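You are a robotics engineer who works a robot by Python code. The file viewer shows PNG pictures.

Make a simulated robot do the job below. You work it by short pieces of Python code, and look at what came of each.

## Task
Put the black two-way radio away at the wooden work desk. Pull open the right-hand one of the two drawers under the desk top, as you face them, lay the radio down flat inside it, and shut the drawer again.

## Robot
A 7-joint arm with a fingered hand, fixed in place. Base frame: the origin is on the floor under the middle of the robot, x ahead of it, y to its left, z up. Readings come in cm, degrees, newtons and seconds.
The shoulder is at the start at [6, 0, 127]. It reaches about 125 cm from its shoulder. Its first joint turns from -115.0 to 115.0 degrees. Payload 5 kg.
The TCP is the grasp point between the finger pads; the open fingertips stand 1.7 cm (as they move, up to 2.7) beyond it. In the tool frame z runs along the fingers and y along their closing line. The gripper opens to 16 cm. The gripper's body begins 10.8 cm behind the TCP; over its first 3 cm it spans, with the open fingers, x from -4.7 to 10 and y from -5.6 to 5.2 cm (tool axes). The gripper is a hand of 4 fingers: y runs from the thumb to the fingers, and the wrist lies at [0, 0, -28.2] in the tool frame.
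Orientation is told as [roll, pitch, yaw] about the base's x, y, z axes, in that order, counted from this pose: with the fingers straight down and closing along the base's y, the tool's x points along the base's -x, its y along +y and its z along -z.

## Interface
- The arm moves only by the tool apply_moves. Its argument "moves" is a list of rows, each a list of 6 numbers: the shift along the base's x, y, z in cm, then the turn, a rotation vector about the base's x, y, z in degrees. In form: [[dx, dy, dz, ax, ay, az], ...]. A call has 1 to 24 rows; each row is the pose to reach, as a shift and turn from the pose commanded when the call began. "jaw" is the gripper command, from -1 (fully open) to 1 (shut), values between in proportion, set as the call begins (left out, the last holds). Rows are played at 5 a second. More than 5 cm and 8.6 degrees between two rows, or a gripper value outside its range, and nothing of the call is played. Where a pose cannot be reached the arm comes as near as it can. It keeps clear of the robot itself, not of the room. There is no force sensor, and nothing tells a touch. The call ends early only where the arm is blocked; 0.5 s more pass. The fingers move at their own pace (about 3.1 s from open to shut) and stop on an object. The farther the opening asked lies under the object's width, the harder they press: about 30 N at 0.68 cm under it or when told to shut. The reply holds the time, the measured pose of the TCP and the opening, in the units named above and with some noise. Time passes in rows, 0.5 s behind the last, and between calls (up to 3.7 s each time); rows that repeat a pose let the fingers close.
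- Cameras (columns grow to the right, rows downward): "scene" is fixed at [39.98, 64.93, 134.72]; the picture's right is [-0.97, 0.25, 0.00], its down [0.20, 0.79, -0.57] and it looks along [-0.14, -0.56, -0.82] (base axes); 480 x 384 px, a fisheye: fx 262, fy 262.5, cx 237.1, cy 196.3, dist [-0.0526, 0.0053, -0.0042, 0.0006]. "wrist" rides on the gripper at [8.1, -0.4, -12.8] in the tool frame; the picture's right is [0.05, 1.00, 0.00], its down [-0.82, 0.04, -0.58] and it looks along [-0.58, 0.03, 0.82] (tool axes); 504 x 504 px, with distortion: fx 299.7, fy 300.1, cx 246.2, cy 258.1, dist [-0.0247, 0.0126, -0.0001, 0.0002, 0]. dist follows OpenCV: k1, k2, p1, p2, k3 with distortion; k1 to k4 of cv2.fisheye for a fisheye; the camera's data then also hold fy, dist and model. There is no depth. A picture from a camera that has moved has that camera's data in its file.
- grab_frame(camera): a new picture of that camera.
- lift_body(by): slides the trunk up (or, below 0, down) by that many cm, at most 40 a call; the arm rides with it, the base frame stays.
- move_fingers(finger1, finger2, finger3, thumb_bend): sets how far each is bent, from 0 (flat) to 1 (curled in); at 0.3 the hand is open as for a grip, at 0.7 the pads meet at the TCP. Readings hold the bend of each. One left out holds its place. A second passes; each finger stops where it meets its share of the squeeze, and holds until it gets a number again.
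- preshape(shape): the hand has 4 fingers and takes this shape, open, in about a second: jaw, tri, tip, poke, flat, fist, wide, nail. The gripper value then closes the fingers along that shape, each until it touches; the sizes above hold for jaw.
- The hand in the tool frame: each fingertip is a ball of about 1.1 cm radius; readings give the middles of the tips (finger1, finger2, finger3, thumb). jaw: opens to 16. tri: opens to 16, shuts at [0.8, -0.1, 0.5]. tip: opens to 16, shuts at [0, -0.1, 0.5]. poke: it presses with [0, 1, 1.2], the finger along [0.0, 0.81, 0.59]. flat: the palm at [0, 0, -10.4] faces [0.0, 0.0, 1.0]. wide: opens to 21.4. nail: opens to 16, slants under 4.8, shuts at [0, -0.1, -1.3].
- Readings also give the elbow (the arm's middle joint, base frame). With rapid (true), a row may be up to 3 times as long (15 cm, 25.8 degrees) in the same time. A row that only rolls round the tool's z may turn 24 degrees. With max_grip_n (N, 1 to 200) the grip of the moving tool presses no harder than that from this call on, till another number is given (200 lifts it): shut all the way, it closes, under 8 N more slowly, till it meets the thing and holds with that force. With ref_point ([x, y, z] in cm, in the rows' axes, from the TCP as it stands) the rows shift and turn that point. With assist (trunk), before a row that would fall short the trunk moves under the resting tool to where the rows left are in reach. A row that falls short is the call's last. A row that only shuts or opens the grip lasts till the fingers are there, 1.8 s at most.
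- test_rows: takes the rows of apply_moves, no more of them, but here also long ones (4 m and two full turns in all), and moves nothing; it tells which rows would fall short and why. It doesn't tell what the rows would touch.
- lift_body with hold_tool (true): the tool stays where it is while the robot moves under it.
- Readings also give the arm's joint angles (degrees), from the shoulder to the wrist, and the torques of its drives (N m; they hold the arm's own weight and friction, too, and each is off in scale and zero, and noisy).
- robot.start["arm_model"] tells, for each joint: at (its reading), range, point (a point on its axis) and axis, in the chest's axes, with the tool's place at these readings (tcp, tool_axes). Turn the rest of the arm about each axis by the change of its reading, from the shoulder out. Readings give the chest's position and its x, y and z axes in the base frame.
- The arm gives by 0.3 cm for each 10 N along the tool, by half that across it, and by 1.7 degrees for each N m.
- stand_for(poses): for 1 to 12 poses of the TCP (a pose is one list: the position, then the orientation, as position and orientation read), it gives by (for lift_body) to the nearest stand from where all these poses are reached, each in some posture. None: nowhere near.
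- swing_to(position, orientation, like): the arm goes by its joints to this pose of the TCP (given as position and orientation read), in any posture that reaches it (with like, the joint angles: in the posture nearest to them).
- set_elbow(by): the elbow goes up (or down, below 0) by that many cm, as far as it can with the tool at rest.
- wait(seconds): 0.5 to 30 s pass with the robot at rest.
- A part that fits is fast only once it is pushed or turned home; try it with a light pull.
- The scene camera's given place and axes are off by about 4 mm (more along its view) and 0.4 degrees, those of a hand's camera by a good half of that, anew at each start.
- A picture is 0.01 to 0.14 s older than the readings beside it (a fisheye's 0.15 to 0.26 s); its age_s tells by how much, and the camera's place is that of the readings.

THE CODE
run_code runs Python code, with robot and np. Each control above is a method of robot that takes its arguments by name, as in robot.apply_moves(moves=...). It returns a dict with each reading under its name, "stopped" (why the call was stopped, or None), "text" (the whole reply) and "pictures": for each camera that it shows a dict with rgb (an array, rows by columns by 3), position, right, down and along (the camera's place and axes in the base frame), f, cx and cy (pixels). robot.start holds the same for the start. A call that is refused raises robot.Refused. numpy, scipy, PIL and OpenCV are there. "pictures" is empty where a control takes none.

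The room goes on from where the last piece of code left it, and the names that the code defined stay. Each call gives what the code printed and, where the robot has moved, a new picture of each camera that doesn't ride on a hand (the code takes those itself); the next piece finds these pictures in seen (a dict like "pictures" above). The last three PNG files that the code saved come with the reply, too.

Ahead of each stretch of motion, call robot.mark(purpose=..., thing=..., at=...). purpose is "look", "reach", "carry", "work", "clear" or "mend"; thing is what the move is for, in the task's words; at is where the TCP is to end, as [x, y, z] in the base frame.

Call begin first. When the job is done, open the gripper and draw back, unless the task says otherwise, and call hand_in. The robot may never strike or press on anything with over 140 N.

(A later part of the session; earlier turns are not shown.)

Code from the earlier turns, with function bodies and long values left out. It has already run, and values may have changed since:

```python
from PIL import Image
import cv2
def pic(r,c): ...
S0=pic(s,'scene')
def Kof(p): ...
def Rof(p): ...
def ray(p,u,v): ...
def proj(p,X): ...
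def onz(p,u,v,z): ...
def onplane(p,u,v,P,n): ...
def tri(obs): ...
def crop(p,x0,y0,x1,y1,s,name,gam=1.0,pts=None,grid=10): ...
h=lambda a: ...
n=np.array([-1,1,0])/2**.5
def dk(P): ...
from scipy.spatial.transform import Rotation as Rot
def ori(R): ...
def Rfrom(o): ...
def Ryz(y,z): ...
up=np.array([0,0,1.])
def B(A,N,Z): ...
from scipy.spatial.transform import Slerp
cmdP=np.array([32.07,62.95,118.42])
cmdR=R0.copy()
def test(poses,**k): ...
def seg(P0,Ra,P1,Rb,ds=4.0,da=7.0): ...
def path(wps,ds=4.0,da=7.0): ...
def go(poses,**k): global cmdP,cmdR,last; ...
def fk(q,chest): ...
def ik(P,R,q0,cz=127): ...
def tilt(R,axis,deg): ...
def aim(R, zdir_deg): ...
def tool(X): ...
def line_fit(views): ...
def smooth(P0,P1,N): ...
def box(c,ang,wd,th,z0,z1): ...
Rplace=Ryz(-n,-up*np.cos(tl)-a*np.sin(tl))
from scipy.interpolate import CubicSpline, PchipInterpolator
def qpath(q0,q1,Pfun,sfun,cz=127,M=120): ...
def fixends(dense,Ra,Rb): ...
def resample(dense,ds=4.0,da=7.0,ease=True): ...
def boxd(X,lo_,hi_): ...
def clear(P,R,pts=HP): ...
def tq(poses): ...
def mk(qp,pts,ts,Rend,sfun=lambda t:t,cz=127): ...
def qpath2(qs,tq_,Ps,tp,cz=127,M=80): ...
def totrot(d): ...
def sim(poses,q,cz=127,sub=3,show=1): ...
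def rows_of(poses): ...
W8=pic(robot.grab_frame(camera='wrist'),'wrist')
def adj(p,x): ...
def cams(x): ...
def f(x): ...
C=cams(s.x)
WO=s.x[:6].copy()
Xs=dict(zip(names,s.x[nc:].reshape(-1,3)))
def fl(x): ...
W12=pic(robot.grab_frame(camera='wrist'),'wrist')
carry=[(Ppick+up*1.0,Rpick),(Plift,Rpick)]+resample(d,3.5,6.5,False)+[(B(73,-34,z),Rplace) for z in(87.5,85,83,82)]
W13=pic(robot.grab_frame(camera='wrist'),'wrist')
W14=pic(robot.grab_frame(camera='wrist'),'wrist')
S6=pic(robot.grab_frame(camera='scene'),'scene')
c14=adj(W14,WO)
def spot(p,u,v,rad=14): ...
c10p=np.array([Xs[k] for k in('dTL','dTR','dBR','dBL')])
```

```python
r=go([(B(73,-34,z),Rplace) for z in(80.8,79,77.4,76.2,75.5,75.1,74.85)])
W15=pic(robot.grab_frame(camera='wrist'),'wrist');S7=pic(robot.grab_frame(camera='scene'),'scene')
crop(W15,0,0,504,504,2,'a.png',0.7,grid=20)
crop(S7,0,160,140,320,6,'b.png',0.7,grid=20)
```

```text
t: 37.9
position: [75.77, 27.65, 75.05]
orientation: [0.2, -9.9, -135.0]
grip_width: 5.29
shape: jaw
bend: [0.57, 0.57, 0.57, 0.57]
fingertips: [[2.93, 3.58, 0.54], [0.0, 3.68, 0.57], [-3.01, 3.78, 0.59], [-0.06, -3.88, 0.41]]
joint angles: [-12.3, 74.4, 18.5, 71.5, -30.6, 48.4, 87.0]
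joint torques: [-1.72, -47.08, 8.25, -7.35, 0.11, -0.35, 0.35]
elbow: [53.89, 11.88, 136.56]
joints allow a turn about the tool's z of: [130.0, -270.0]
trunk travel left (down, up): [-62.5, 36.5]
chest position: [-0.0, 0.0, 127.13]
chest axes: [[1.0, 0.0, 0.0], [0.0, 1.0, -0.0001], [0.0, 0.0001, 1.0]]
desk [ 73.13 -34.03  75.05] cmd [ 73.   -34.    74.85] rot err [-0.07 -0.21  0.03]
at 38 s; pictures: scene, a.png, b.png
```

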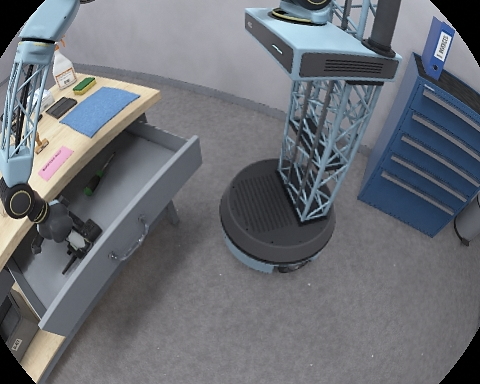

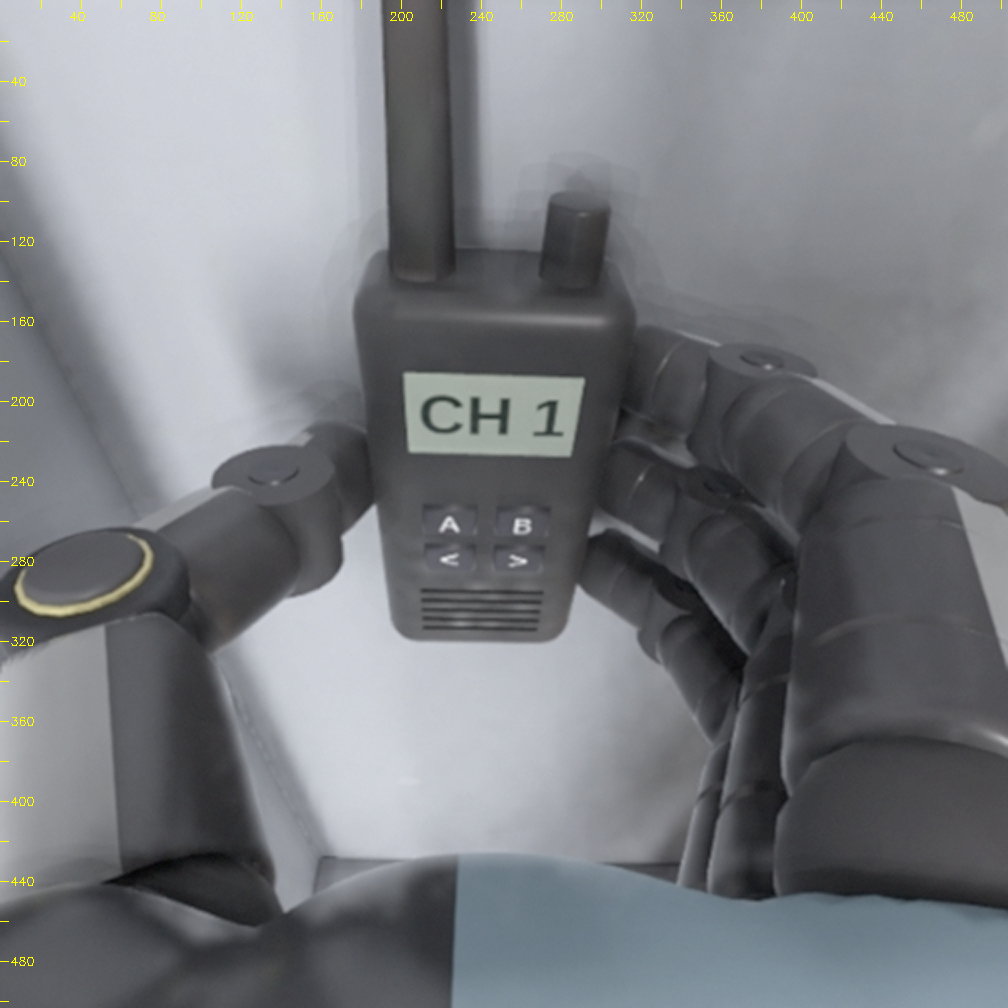

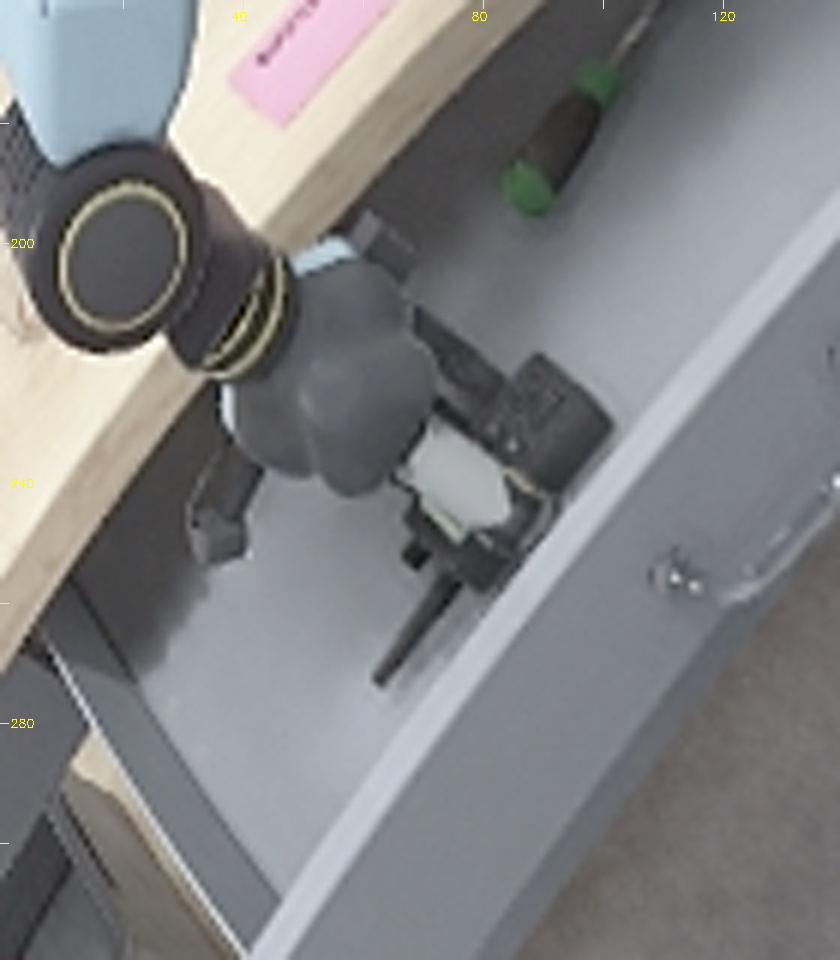

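```python
robot.mark(purpose='clear',thing='black two-way radio',at=[float(x) for x in B(73,-34,88)])
r=go([(cmdP,cmdR)],jaw=0.05,max_grip_n=30)
W16=pic(robot.grab_frame(camera='wrist'),'wrist')
crop(W16,0,0,504,504,2,'a.png',0.7,grid=20)
q0=np.array(r['joint angles'])
for pit in(15,22,30):
  Rp=Ryz(up,-n*np.cos(np.radians(pit))-up*np.sin(np.radians(pit)))
  wp=[(B(73,-34,87),Rplace),(B(77,-20,90),Slerp([0,1],Rot.from_matrix([Rplace,Rp]))(.5).as_matrix()),(B(80,-14,75.5),Rp),(B(80,-30,75.5),Rp),(B(80,-49,75.5),Rp),(B(80,-35,80),Rp)]
  print(pit,tq(wp))
  o=sim([(cmdP,cmdR)]+wp,q0,sub=5)
```

```text
t: 39.7
position: [75.57, 27.68, 75.23]
orientation: [0.4, -9.6, -134.8]
grip_width: 7.73
shape: jaw
bend: [0.48, 0.51, 0.51, 0.51]
fingertips: [[3.03, 5.45, 0.59], [0.08, 4.85, 0.51], [-2.99, 4.82, 0.61], [-0.05, -5.18, 0.35]]
joint angles: [-12.4, 74.4, 18.4, 71.7, -30.7, 48.0, 87.1]
joint torques: [-0.03, -48.11, 7.01, -7.85, -0.27, -0.17, 0.45]
elbow: [53.6, 12.03, 136.63]
joints allow a turn about the tool's z of: [130.0, -270.0]
trunk travel left (down, up): [-62.5, 36.5]
chest position: [-0.01, 0.0, 127.11]
chest axes: [[1.0, 0.0, 0.0001], [0.0, 1.0, -0.0002], [-0.0001, 0.0002, 1.0]]
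desk [ 73.01 -33.86  75.23] cmd [ 73.   -34.    74.85] rot err [ 0.01 -0.56  0.27]
15 every row is in reach
1 [ 73. -34.  75.] [-12.  75.  19.  71. -30.  49.  87.] 0.0 [ 54.  12. 136.]
2 [ 73. -34.  87.] [-11.  64.  21.  77. -28.  54.  86.] 0.0 [ 52.  10. 145.]
3 [ 77. -20.  90.] [-47.  61.  -1.  85. -48.  53. 127.] 0.0 [ 37.  33. 148.]
4 [ 80. -14.  76.] [-65.  95. -14.  54. -56.  77. 145.] 0.0 [ 28.  44. 119.]
5 [ 80. -30.  76.] [-57.  94. -19.  59. -61.  67. 146.] 0.0 [ 34.  41. 120.]
6 [ 80. -49.  76.] [-44.  96. -25.  54. -66.  57. 144.] 0.0 [ 43.  33. 118.]
7 [ 80. -35.  80.] [-55.  89. -22.  65. -63.  63. 147.] 0.0 [ 36.  40. 124.]
22 every row is in reach
1 [ 73. -34.  75.] [-12.  75.  19.  71. -30.  49.  87.] 0.0 [ 54.  12. 136.]
2 [ 73. -34.  87.] [-11.  64.  21.  77. -28.  54.  86.] 0.0 [ 52.  10. 145.]
3 [ 77. -20.  90.] [-44.  60.   1.  85. -47.  52. 125.] 0.0 [ 38.  32. 148.]
4 [ 80. -14.  76.] [-64.  90. -12.  59. -55.  71. 145.] 0.0 [ 29.  44. 123.]
5 [ 80. -30.  76.] [-55.  89. -18.  64. -60.  61. 146.] 0.0 [ 36.  40. 123.]
6 [ 80. -49.  76.] [-43.  92. -23.  58. -65.  52. 142.] 0.0 [ 44.  33. 121.]
7 [ 80. -35.  80.] [-53.  85. -20.  69. -62.  57. 145.] 0.0 [ 37.  39. 127.]
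30 every row is in reach
1 [ 73. -34.  75.] [-12.  75.  19.  71. -30.  49.  87.] 0.0 [ 54.  12. 136.]
2 [ 73. -34.  87.] [-11.  64.  21.  77. -28.  54.  86.] 0.0 [ 52.  10. 145.]
3 [ 77. -20.  90.] [-42.  59.   3.  86. -45.  50. 122.] 0.0 [ 39.  30. 149.]
4 [ 80. -14.  76.] [-62.  85. -10.  65. -54.  64. 144.] 0.0 [ 30.  44. 127.]
5 [ 80. -30.  76.] [-53.  85. -15.  68. -59.  54. 143.] 0.0 [ 37.  39. 127.]
6 [ 80. -49.  76.] [-41.  88. -20.  62. -63.  46. 138.] 0.0 [ 45.  31. 125.]
7 [ 80. -35.  80.] [-51.  81. -17.  72. -61.  51. 142.] 0.0 [ 39.  38. 131.]
at 40 s; pictures: scene, a.png
```

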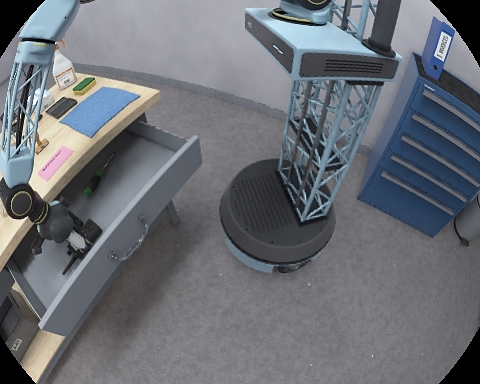

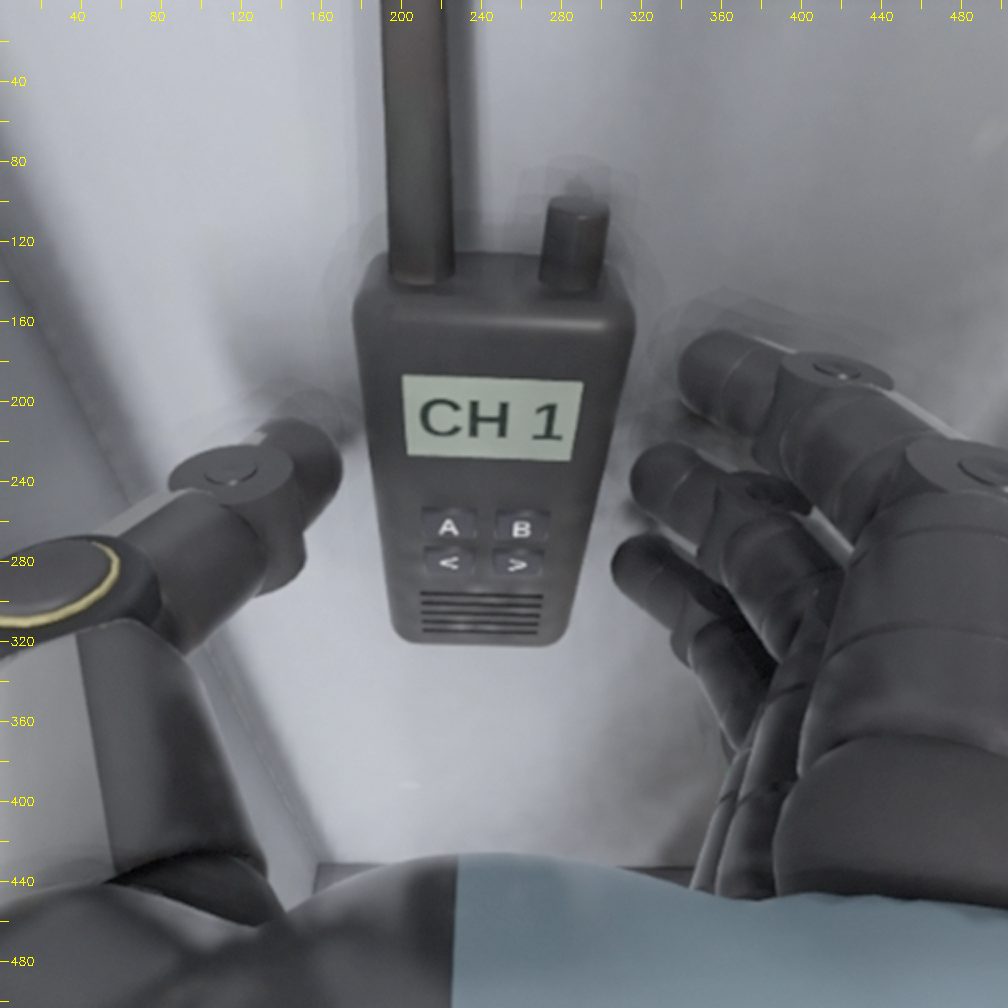

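```python
r=go([(B(73,-34,z),Rplace) for z in(76,78,81,84,86.5)])
W17=pic(robot.grab_frame(camera='wrist'),'wrist');S8=pic(robot.grab_frame(camera='scene'),'scene')
crop(W17,0,0,504,504,2,'a.png',0.7,grid=20)
crop(S8,0,160,140,320,6,'b.png',0.7,grid=20)
pit=20;Rp=Ryz(up,-n*np.cos(np.radians(pit))-up*np.sin(np.radians(pit)))
sp=PchipInterpolator([0,.15,.4,.62,.8,1],[cmdP,B(73.6,-32.5,89),B(76.5,-23,90),B(79,-15,86.5),B(80,-13.5,80),B(80,-15.5,75.8)])
sl=Slerp([0,1],Rot.from_matrix([Rplace,Rp]))
dd=[(sp(t),sl(np.clip((t-.05)/.85,0,1)).as_matrix()) for t in np.linspace(0,1,61)]
HC=np.array([[x,y,z] for x in(-4.3,0,4.3) for y,z in[(-4,1.7),(4,1.7),(0,1.7),(-6,-2),(6,-2),(-8,-5.5),(7.5,-5.5),(-6,-12),(6,-12)]]+[[10,-2,-13],[10,2,-13],[-7,0,-15]],float)
for x in dd[::4]: print(dk(x[0]).round(0),{k:v for k,v in clear(x[0],x[1],HC).items() if k in('desk','front','handle')})
out=resample(dd,4,7);print(len(out),tq(out+[(B(80,-49,75.8),Rp)]))
```

```text
t: 41.1
position: [75.65, 27.53, 86.56]
orientation: [0.3, -9.7, -135.0]
grip_width: 7.59
shape: jaw
bend: [0.51, 0.51, 0.51, 0.51]
fingertips: [[2.98, 4.93, 0.62], [0.08, 4.85, 0.51], [-2.99, 4.82, 0.61], [-0.05, -5.18, 0.35]]
joint angles: [-10.8, 63.8, 20.2, 77.6, -28.1, 53.0, 86.0]
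joint torques: [-2.23, -48.32, 8.72, -10.43, 0.06, 0.02, 0.33]
elbow: [51.49, 10.24, 145.32]
joints allow a turn about the tool's z of: [140.0, -280.0]
trunk travel left (down, up): [-62.5, 36.5]
chest position: [-0.07, -0.0, 126.8]
chest axes: [[1.0, 0.0001, 0.0], [-0.0001, 1.0, 0.0], [0.0, 0.0, 1.0]]
desk [ 72.96 -34.03  86.56] cmd [ 73.  -34.   86.5] rot err [ 0.   -0.42  0.05]
[ 73. -34.  86.] {'desk': np.float64(4.4), 'front': np.float64(6.0), 'handle': np.float64(9.9)}
[ 73. -34.  88.] {'desk': np.float64(5.2), 'front': np.float64(6.5), 'handle': np.float64(10.5)}
[ 74. -33.  89.] {'desk': np.float64(6.7), 'front': np.float64(6.1), 'handle': np.float64(10.5)}
[ 74. -31.  89.] {'desk': np.float64(8.7), 'front': np.float64(5.1), 'handle': np.float64(9.9)}
[ 75. -29.  90.] {'desk': np.float64(11.4), 'front': np.float64(3.2), 'handle': np.float64(8.9)}
[ 76. -26.  90.] {'desk': np.float64(14.4), 'front': np.float64(2.3), 'handle': np.float64(8.3)}
[ 76. -23.  90.] {'desk': np.float64(17.3), 'front': np.float64(2.3), 'handle': np.float64(8.0)}
[ 77. -20.  90.] {'desk': np.float64(20.1), 'front': np.float64(3.5), 'handle': np.float64(7.3)}
[ 78. -17.  88.] {'desk': np.float64(23.0), 'front': np.float64(3.8), 'handle': np.float64(6.3)}
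[ 79. -15.  87.] {'desk': np.float64(25.1), 'front': np.float64(4.7), 'handle': np.float64(5.7)}
[ 79. -14.  85.] {'desk': np.float64(26.2), 'front': np.float64(4.1), 'handle': np.float64(5.2)}
[ 80. -14.  82.] {'desk': np.float64(27.1), 'front': np.float64(3.8), 'handle': np.float64(4.6)}
[ 80. -13.  80.] {'desk': np.float64(27.7), 'front': np.float64(4.3), 'handle': np.float64(4.1)}
[ 80. -14.  78.] {'desk': np.float64(27.9), 'front': np.float64(4.3), 'handle': np.float64(4.0)}
[ 80. -14.  77.] {'desk': np.float64(27.6), 'front': np.float64(3.8), 'handle': np.float64(3.9)}
[ 80. -15.  76.] {'desk': np.float64(26.7), 'front': np.float64(2.7), 'handle': np.float64(3.7)}
12 every row is in reach
at 41 s; pictures: scene, a.png, b.png
```

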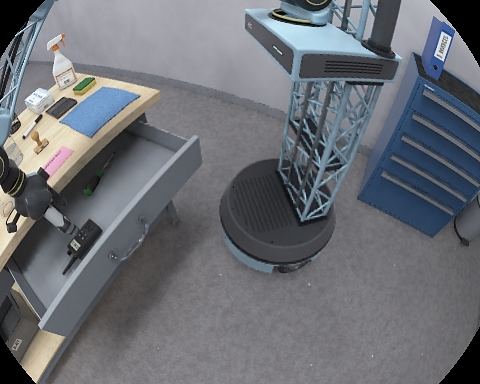

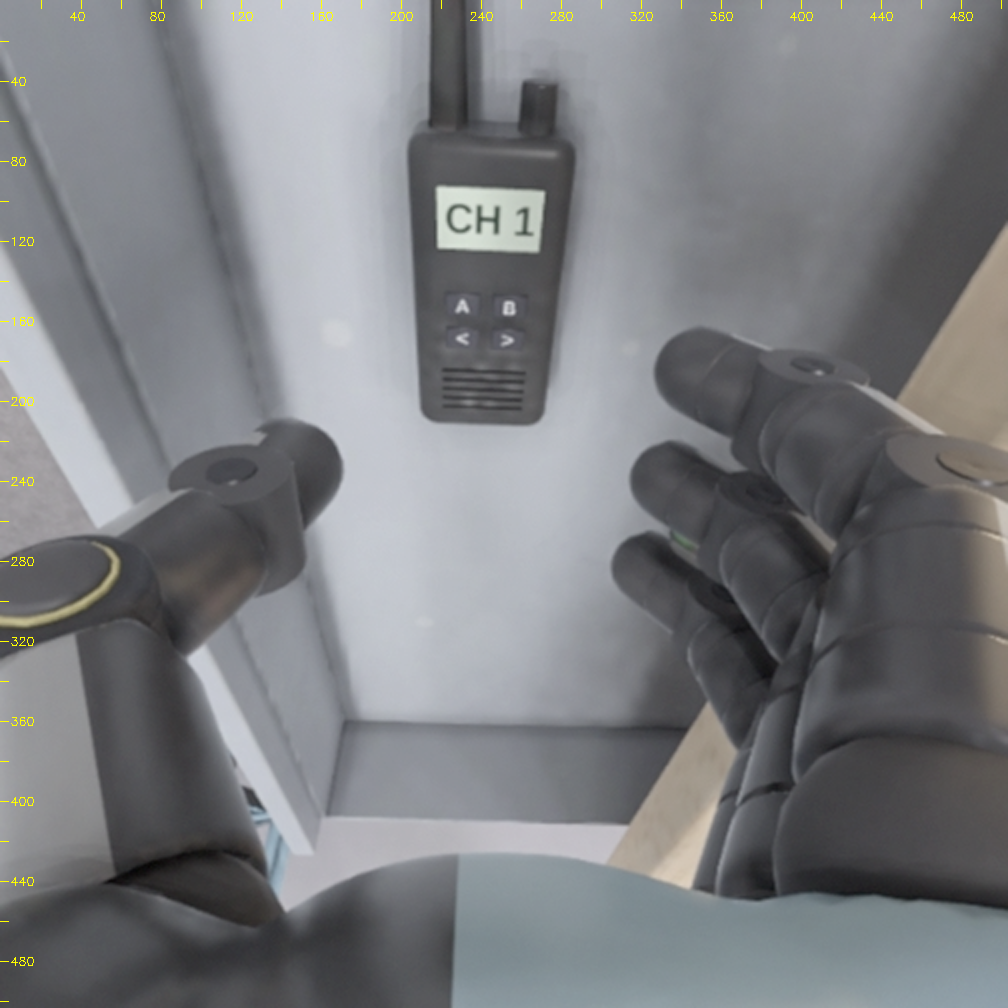

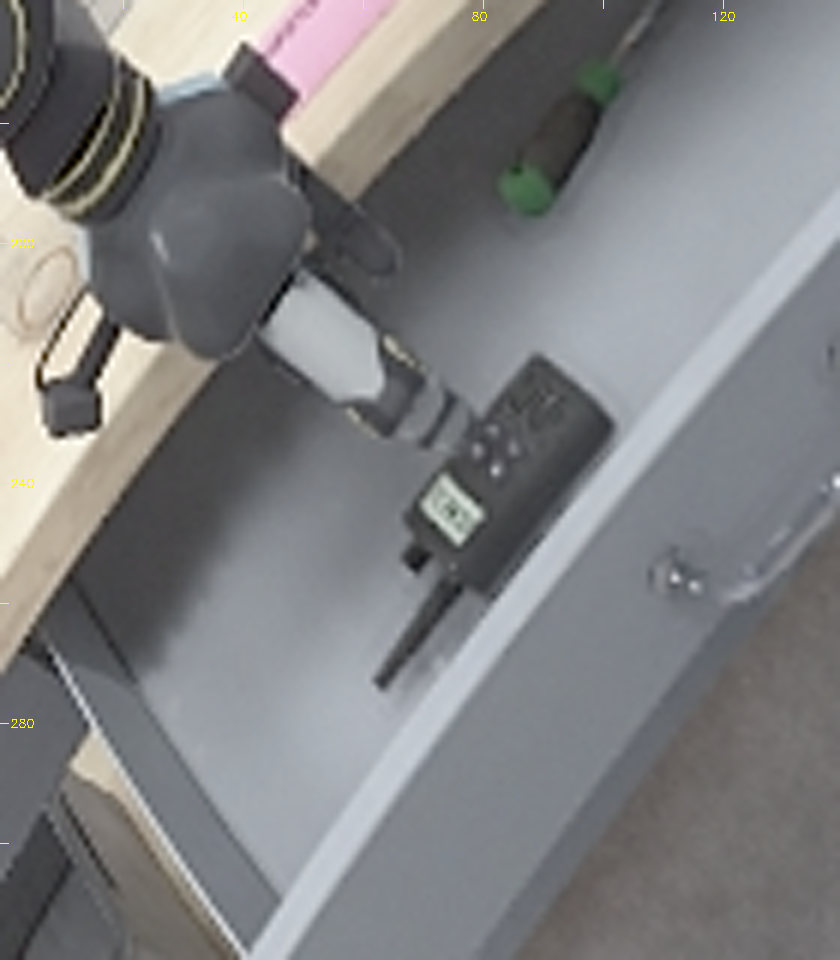

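```python
robot.mark(purpose='reach',thing='front of the right-hand drawer',at=[float(x) for x in B(80,-18.5,75.8)])
sp=PchipInterpolator([0,.15,.4,.62,.8,1],[cmdP,B(73.6,-32.5,89.5),B(76.5,-23,91),B(79,-15,87),B(80,-13.5,80),B(80,-16.5,75.8)])
dd=[(sp(t),sl(np.clip((t-.05)/.85,0,1)).as_matrix()) for t in np.linspace(0,1,61)]
r=go(resample(dd,3.3,6),jaw=0.95)
W18=pic(robot.grab_frame(camera='wrist'),'wrist');S9=pic(robot.grab_frame(camera='scene'),'scene')
crop(W18,0,0,504,504,2,'a.png',0.7,grid=20)
crop(S9,0,140,240,384,4,'b.png',0.7,grid=20)
```

```text
t: 44.8
position: [68.12, 45.04, 75.82]
orientation: [69.9, -0.2, -134.7]
grip_width: 0.41
shape: jaw
bend: [0.69, 0.69, 0.69, 0.69]
fingertips: [[3.1, 1.19, 0.62], [0.01, 1.17, 0.66], [-3.02, 1.31, 0.58], [-0.03, -1.5, 0.46]]
joint angles: [-63.5, 90.1, -14.2, 60.4, -55.8, 70.4, 145.2]
joint torques: [-1.25, -50.32, -3.13, -6.36, -1.11, 1.31, 0.38]
elbow: [29.12, 44.2, 122.3]
joints allow a turn about the tool's z of: [30.0, -320.0]
trunk travel left (down, up): [-62.5, 36.5]
chest position: [0.01, 0.02, 126.7]
chest axes: [[1.0, 0.0001, -0.0001], [-0.0001, 1.0, -0.0002], [0.0001, 0.0002, 1.0]]
desk [ 80.02 -16.32  75.82] cmd [ 80.  -16.5  75.8] rot err [-0.07  0.21  0.3 ]
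at 45 s; pictures: scene, a.png, b.png
```

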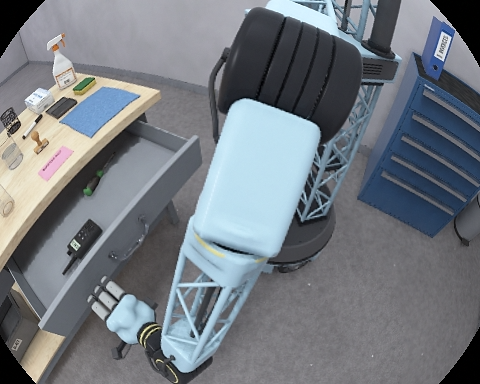

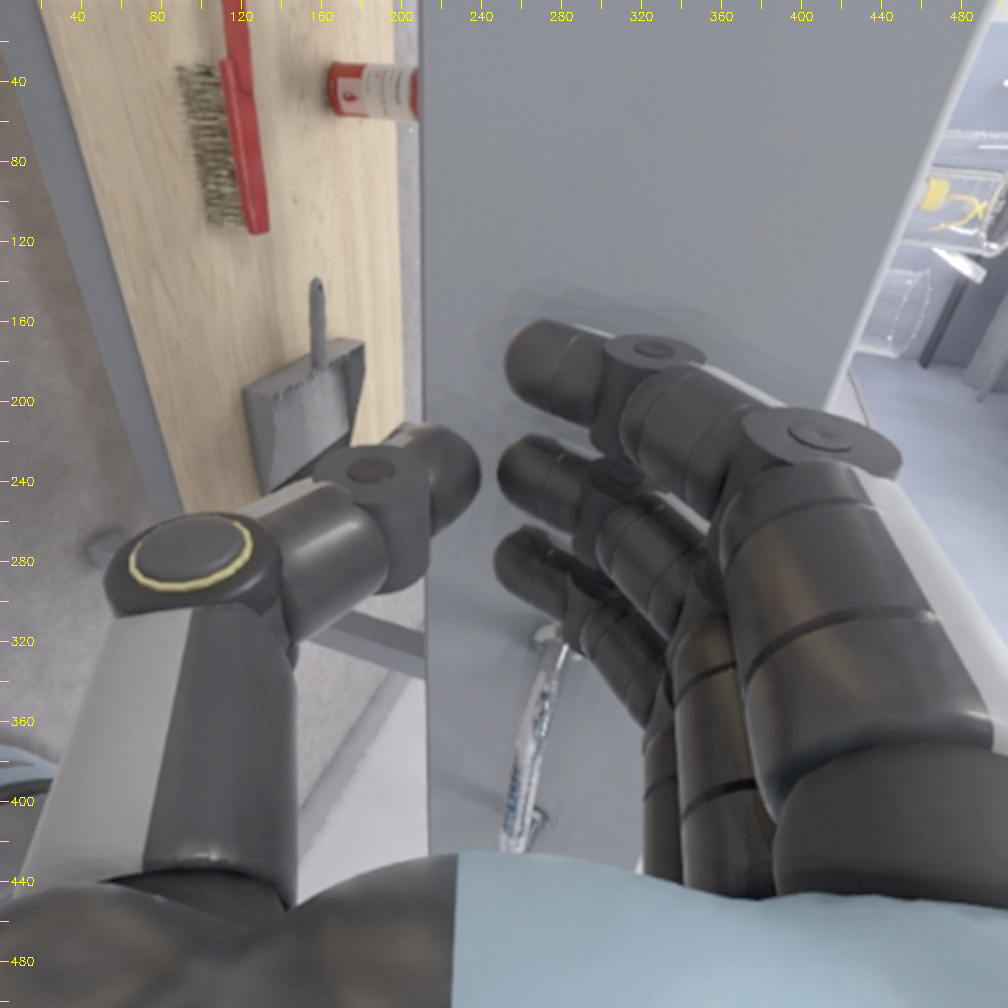

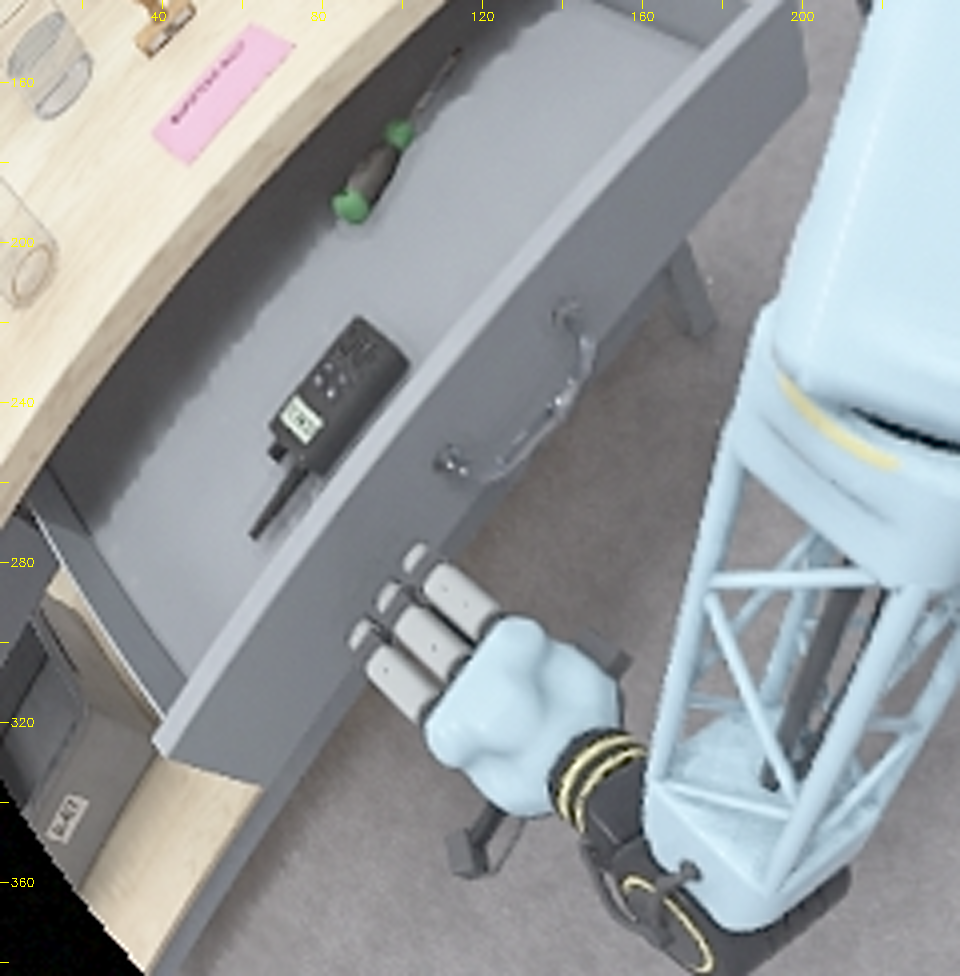

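```python
Pt=np.array(r['position']);Rt=Rfrom(r['orientation']);c=adj(W18,WO)
for nm,q in [('j3 out',(351,178)),('j2 out',(450,230)),('j2 out b',(430,212)),('link',(503,300))]:
    X=onplane(c,*q,Pt+Rt[:,0]*3.9,Rt[:,0]);print(nm,tool(X),'at the end',dk(X-Pt)+np.array([80,-48.6,75.8]))
print('face',dk(onz(c,212,150,72.2)),dk(onz(c,470,50,83.4)))
```

```text
j3 out [ 3.9   4.14 -0.84] at the end [ 83.92 -49.21  79.97]
j2 out [ 3.9   5.98 -4.9 ] at the end [ 83.91 -46.04  83.09]
j2 out b [ 3.9   5.98 -3.71] at the end [ 83.92 -47.16  82.68]
link [ 3.9   5.4  -7.97] at the end [ 83.9  -42.95  83.6 ]
face [ 83.11 -20.23  72.2 ] [ 88.54 -21.62  83.4 ]
at 45 s; pictures: none, as the robot has not moved
```

```python
robot.mark(purpose='work',thing='right-hand drawer',at=[float(x) for x in B(80,-48.6,75.3)])
Ns=[-17.6,-18.6,-19.6,-21,-22.8,-25,-27.4,-29.8,-32.2,-34.6,-37,-39.2,-41.2,-43,-44.5,-45.7,-46.5,-47]
r=go([(B(80,N,75.3+0.3*(i==0)),Rp) for i,N in enumerate(Ns)])
W19=pic(robot.grab_frame(camera='wrist'),'wrist');S10=pic(robot.grab_frame(camera='scene'),'scene')
crop(W19,0,0,504,504,2,'a.png',0.7,grid=20)
Image.fromarray(np.hstack([S0['rgb'][80:320,0:180],S10['rgb'][80:320,0:180]])).resize((1440,960),Image.BICUBIC).save('b.png')
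```

```text
t: 49.0
position: [89.88, 23.27, 75.25]
orientation: [69.9, -0.1, -135.0]
grip_width: 0.37
shape: jaw
bend: [0.69, 0.68, 0.68, 0.69]
fingertips: [[3.05, 1.33, 0.73], [-0.02, 1.4, 0.64], [-3.07, 1.4, 0.61], [-0.03, -1.5, 0.46]]
joint angles: [-44.8, 93.0, -23.0, 58.2, -65.0, 53.8, 143.0]
joint torques: [-0.67, -50.66, -4.98, -7.03, -0.97, 1.39, 0.34]
elbow: [42.47, 34.06, 120.41]
joints allow a turn about the tool's z of: [30.0, -310.0]
trunk travel left (down, up): [-62.5, 36.5]
chest position: [-0.07, 0.03, 126.98]
chest axes: [[1.0, -0.0005, -0.0001], [0.0005, 1.0, -0.0003], [0.0001, 0.0003, 1.0]]
desk [ 80.01 -47.1   75.25] cmd [ 80.  -47.   75.3] rot err [-0.    0.14 -0.  ]
at 49 s; pictures: scene, a.png, b.png
```

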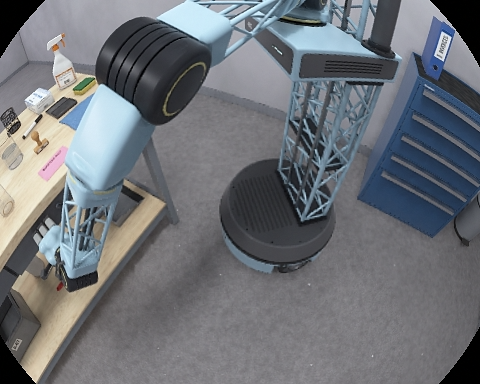

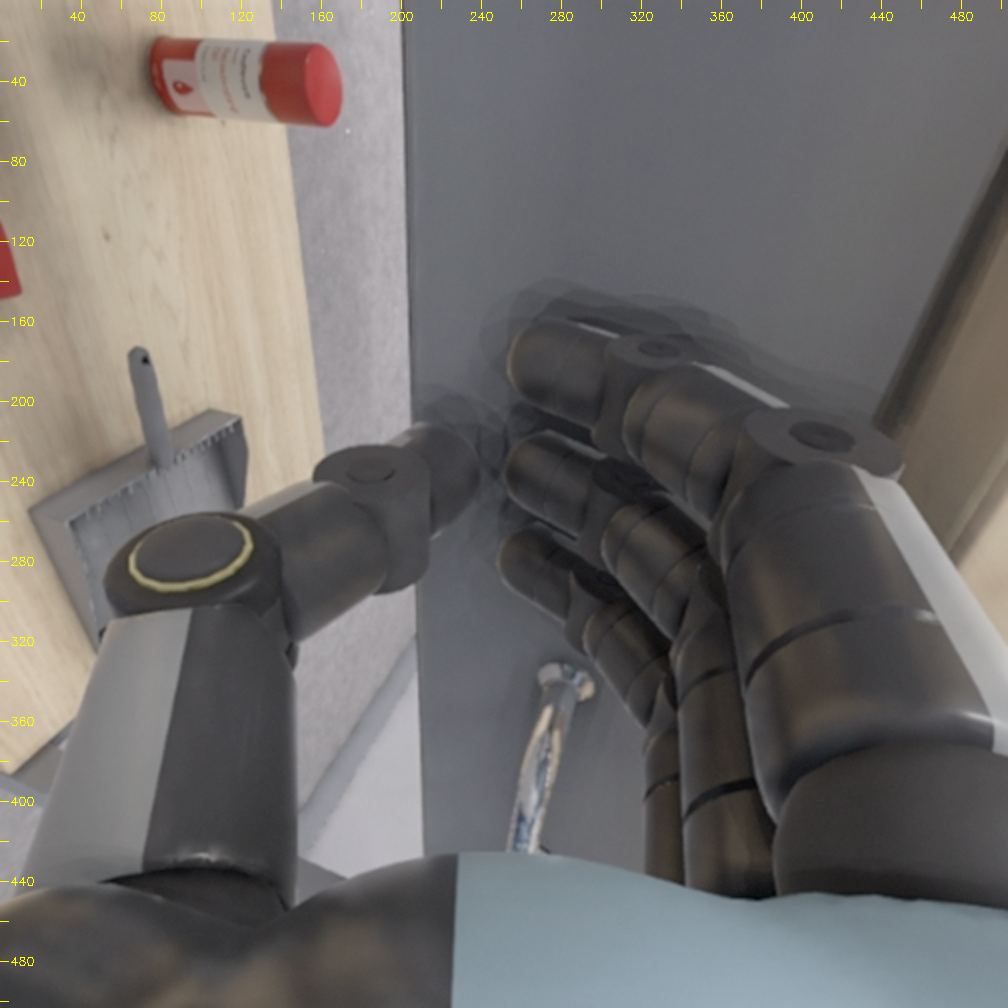

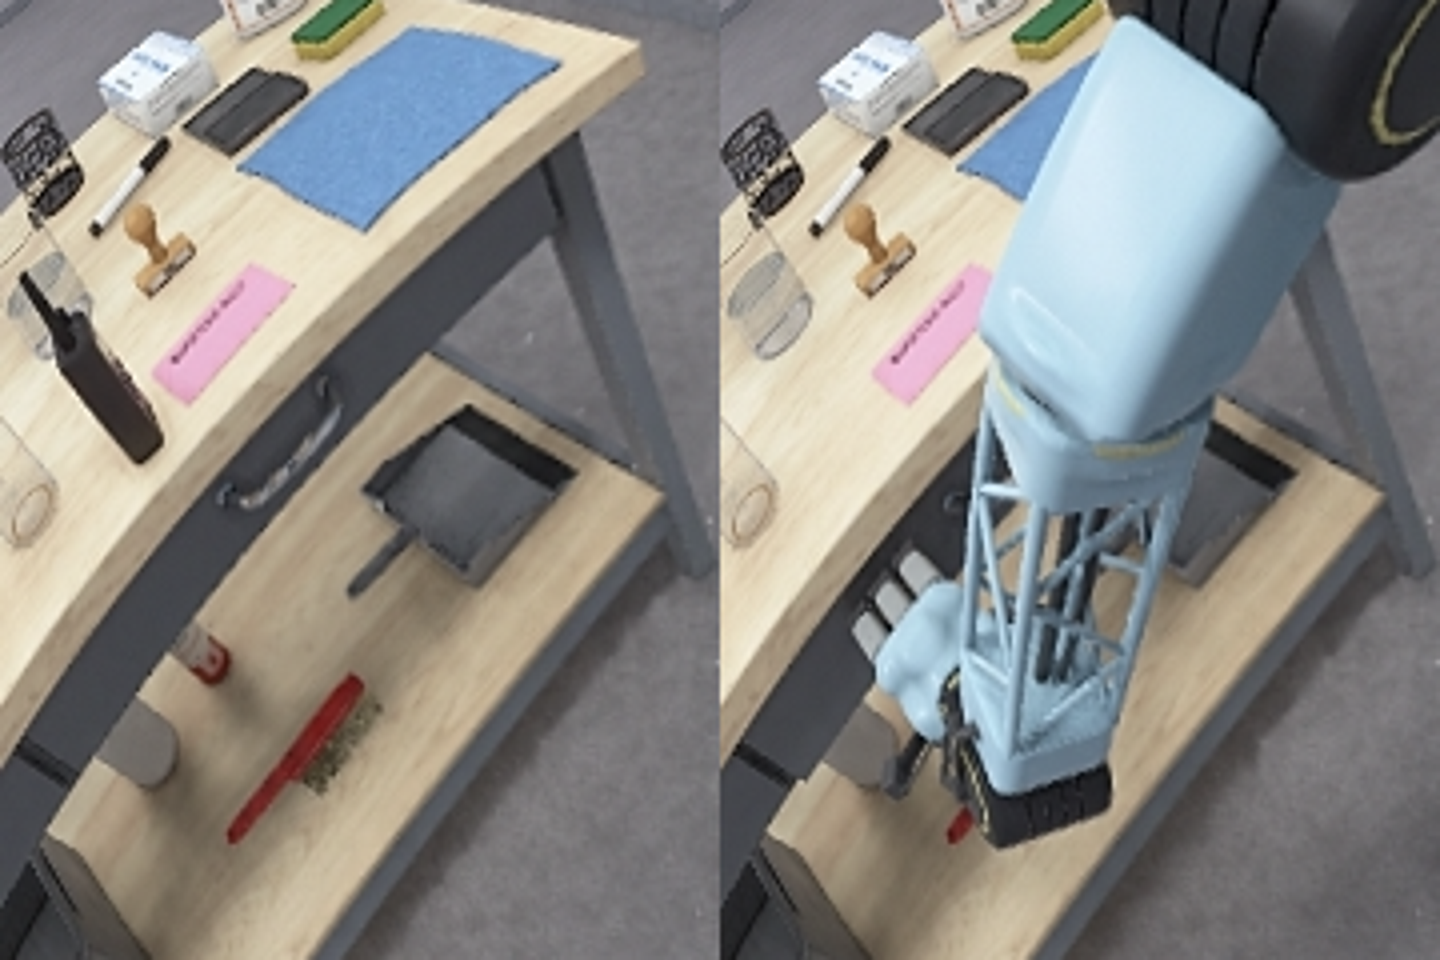

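```python
r=go([(B(80,N,75.3),Rp) for N in(-47.5,-48,-48.4,-48.75)])
W20=pic(robot.grab_frame(camera='wrist'),'wrist');S11=pic(robot.grab_frame(camera='scene'),'scene')
crop(W20,0,0,504,504,2,'a.png',0.7,grid=20)
g=lambda p:((p['rgb'][190:300,0:80]/255.)**.6*255).astype(np.uint8)
Image.fromarray(np.hstack([g(S0),g(S11)])).resize((1280,880),Image.BICUBIC).save('b.png')
```

```text
t: 50.3
position: [90.9, 22.25, 75.29]
orientation: [69.9, -0.1, -134.9]
grip_width: 0.42
shape: jaw
bend: [0.69, 0.7, 0.7, 0.69]
fingertips: [[3.0, 1.18, 0.6], [0.07, 1.25, 0.62], [-2.93, 1.22, 0.59], [-0.03, -1.5, 0.46]]
joint angles: [-43.7, 93.4, -23.4, 57.2, -65.1, 53.1, 142.3]
joint torques: [1.95, -49.96, -6.7, -6.63, -1.22, 1.2, 0.29]
elbow: [43.01, 33.1, 119.94]
joints allow a turn about the tool's z of: [30.0, -310.0]
trunk travel left (down, up): [-62.5, 36.5]
chest position: [-0.11, 0.04, 126.99]
chest axes: [[1.0, 0.0004, 0.0001], [-0.0004, 1.0, -0.0004], [-0.0001, 0.0004, 1.0]]
desk [ 80.01 -48.54  75.29] cmd [ 80.   -48.75  75.3 ] rot err [-0.    0.14  0.1 ]
at 50 s; pictures: scene, a.png, b.png
```

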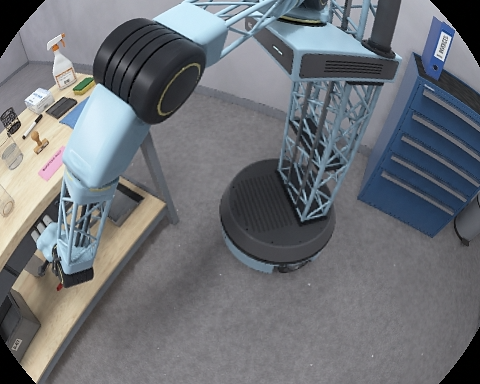

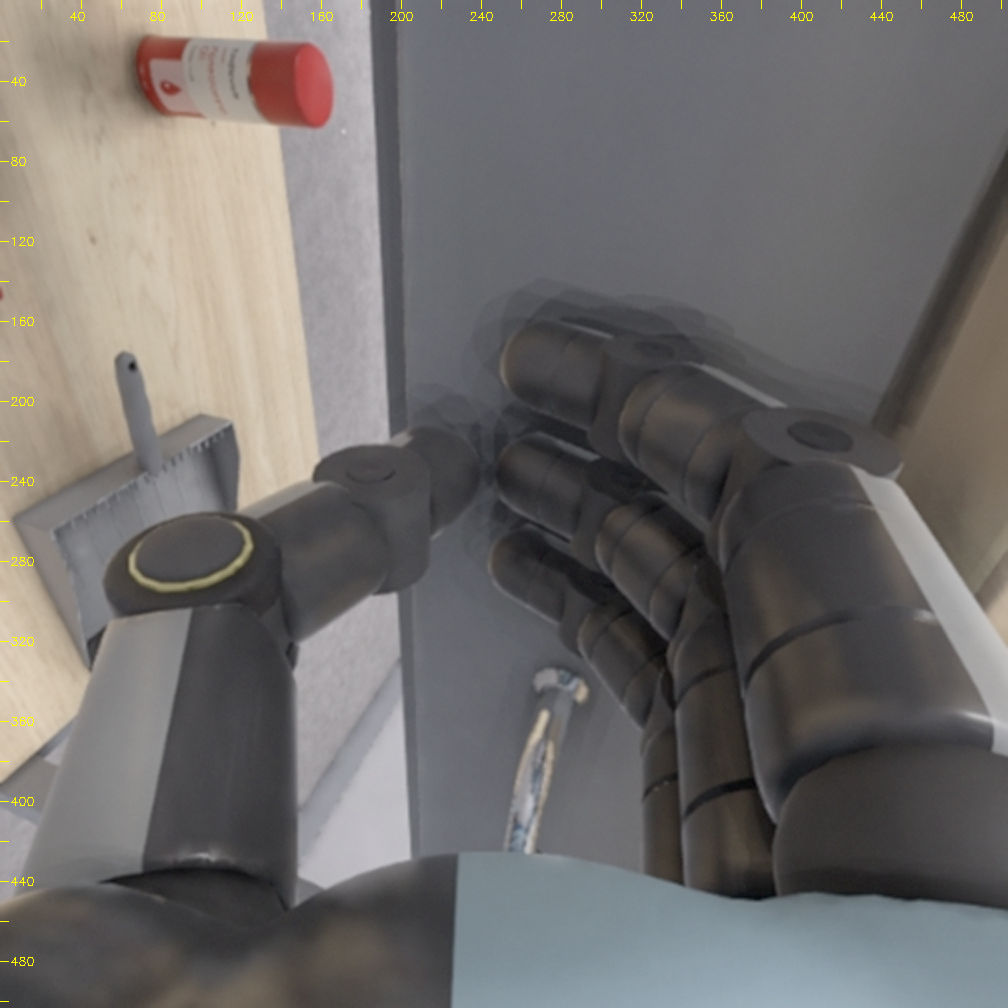

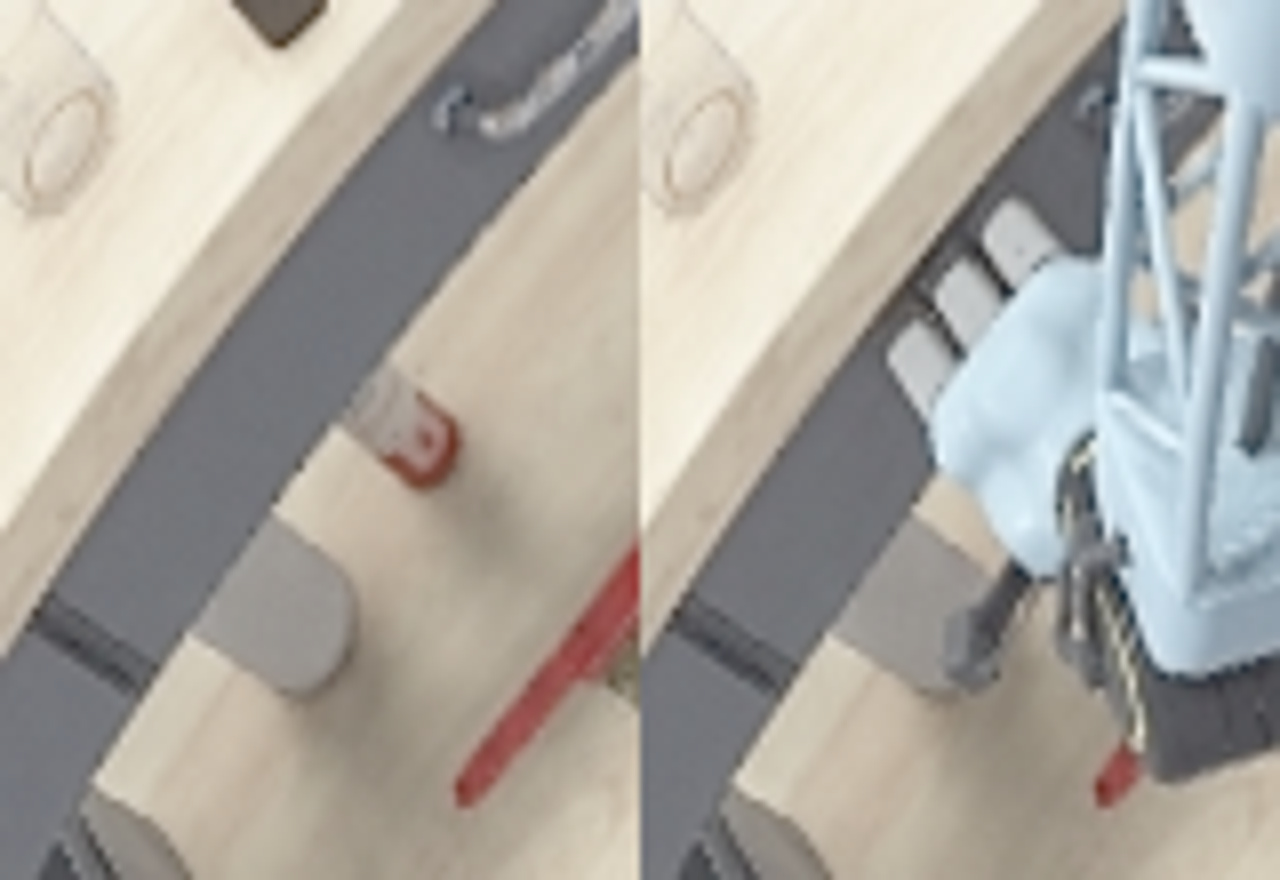

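```python
robot.mark(purpose='clear',thing='right-hand drawer',at=[float(x) for x in B(76,-20,84)])
r=go([(B(80,N,75.3),Rp) for N in(-47.5,-45,-42,-39)])
r=go([(p,Rp) for p in smooth(cmdP,B(76,-20,84),12)],jaw=-1.0)
W21=pic(robot.grab_frame(camera='wrist'),'wrist');S12=pic(robot.grab_frame(camera='scene'),'scene')
crop(W21,0,0,504,504,2,'a.png',0.7,grid=20,pts=proj(adj(W21,WO),[Xs['hR'],Xs['hL']]))
Image.fromarray(np.hstack([S0['rgb'][20:340,0:180],S12['rgb'][20:340,0:180]])).resize((1260,1120),Image.BICUBIC).save('b.png')
```

```text
t: 51.7
position: [83.93, 29.02, 75.41]
orientation: [69.9, -0.1, -134.9]
grip_width: 0.35
shape: jaw
bend: [0.69, 0.69, 0.69, 0.69]
fingertips: [[3.01, 1.32, 0.65], [-0.03, 1.33, 0.67], [-2.95, 1.26, 0.78], [-0.03, -1.5, 0.46]]
joint angles: [-50.3, 92.0, -20.9, 61.1, -63.0, 57.4, 145.0]
joint torques: [-0.46, -50.42, -4.45, -5.9, -0.83, 1.46, 0.35]
elbow: [38.73, 37.56, 121.72]
joints allow a turn about the tool's z of: [30.0, -320.0]
trunk travel left (down, up): [-62.5, 36.5]
chest position: [-0.03, 0.17, 127.47]
chest axes: [[1.0, -0.0002, -0.0003], [0.0002, 1.0, -0.0005], [0.0003, 0.0005, 1.0]]
desk [ 79.87 -38.83  75.41] cmd [ 80.  -39.   75.3] rot err [-0.    0.14  0.1 ]
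t: 54.5
position: [67.85, 39.56, 84.02]
orientation: [69.9, -0.1, -134.9]
grip_width: 15.96
shape: jaw
bend: [0.3, 0.3, 0.3, 0.3]
fingertips: [[3.03, 9.04, 0.71], [0.06, 9.02, 0.64], [-2.99, 9.17, 0.61], [0.03, -9.24, 0.37]]
joint angles: [-64.5, 79.1, -16.5, 78.4, -58.7, 64.3, 150.0]
joint torques: [-1.44, -47.62, -3.63, -5.19, -0.82, 1.58, 0.43]
elbow: [28.43, 44.57, 132.53]
joints allow a turn about the tool's z of: [60.0, -320.0]
trunk travel left (down, up): [-62.5, 36.5]
chest position: [-0.06, 0.15, 127.47]
chest axes: [[1.0, 0.0, -0.0001], [0.0, 1.0, -0.0003], [0.0001, 0.0003, 1.0]]
desk [ 75.95 -20.    84.02] cmd [ 76. -20.  84.] rot err [-0.    0.14  0.1 ]
at 55 s; pictures: scene, a.png, b.png
```

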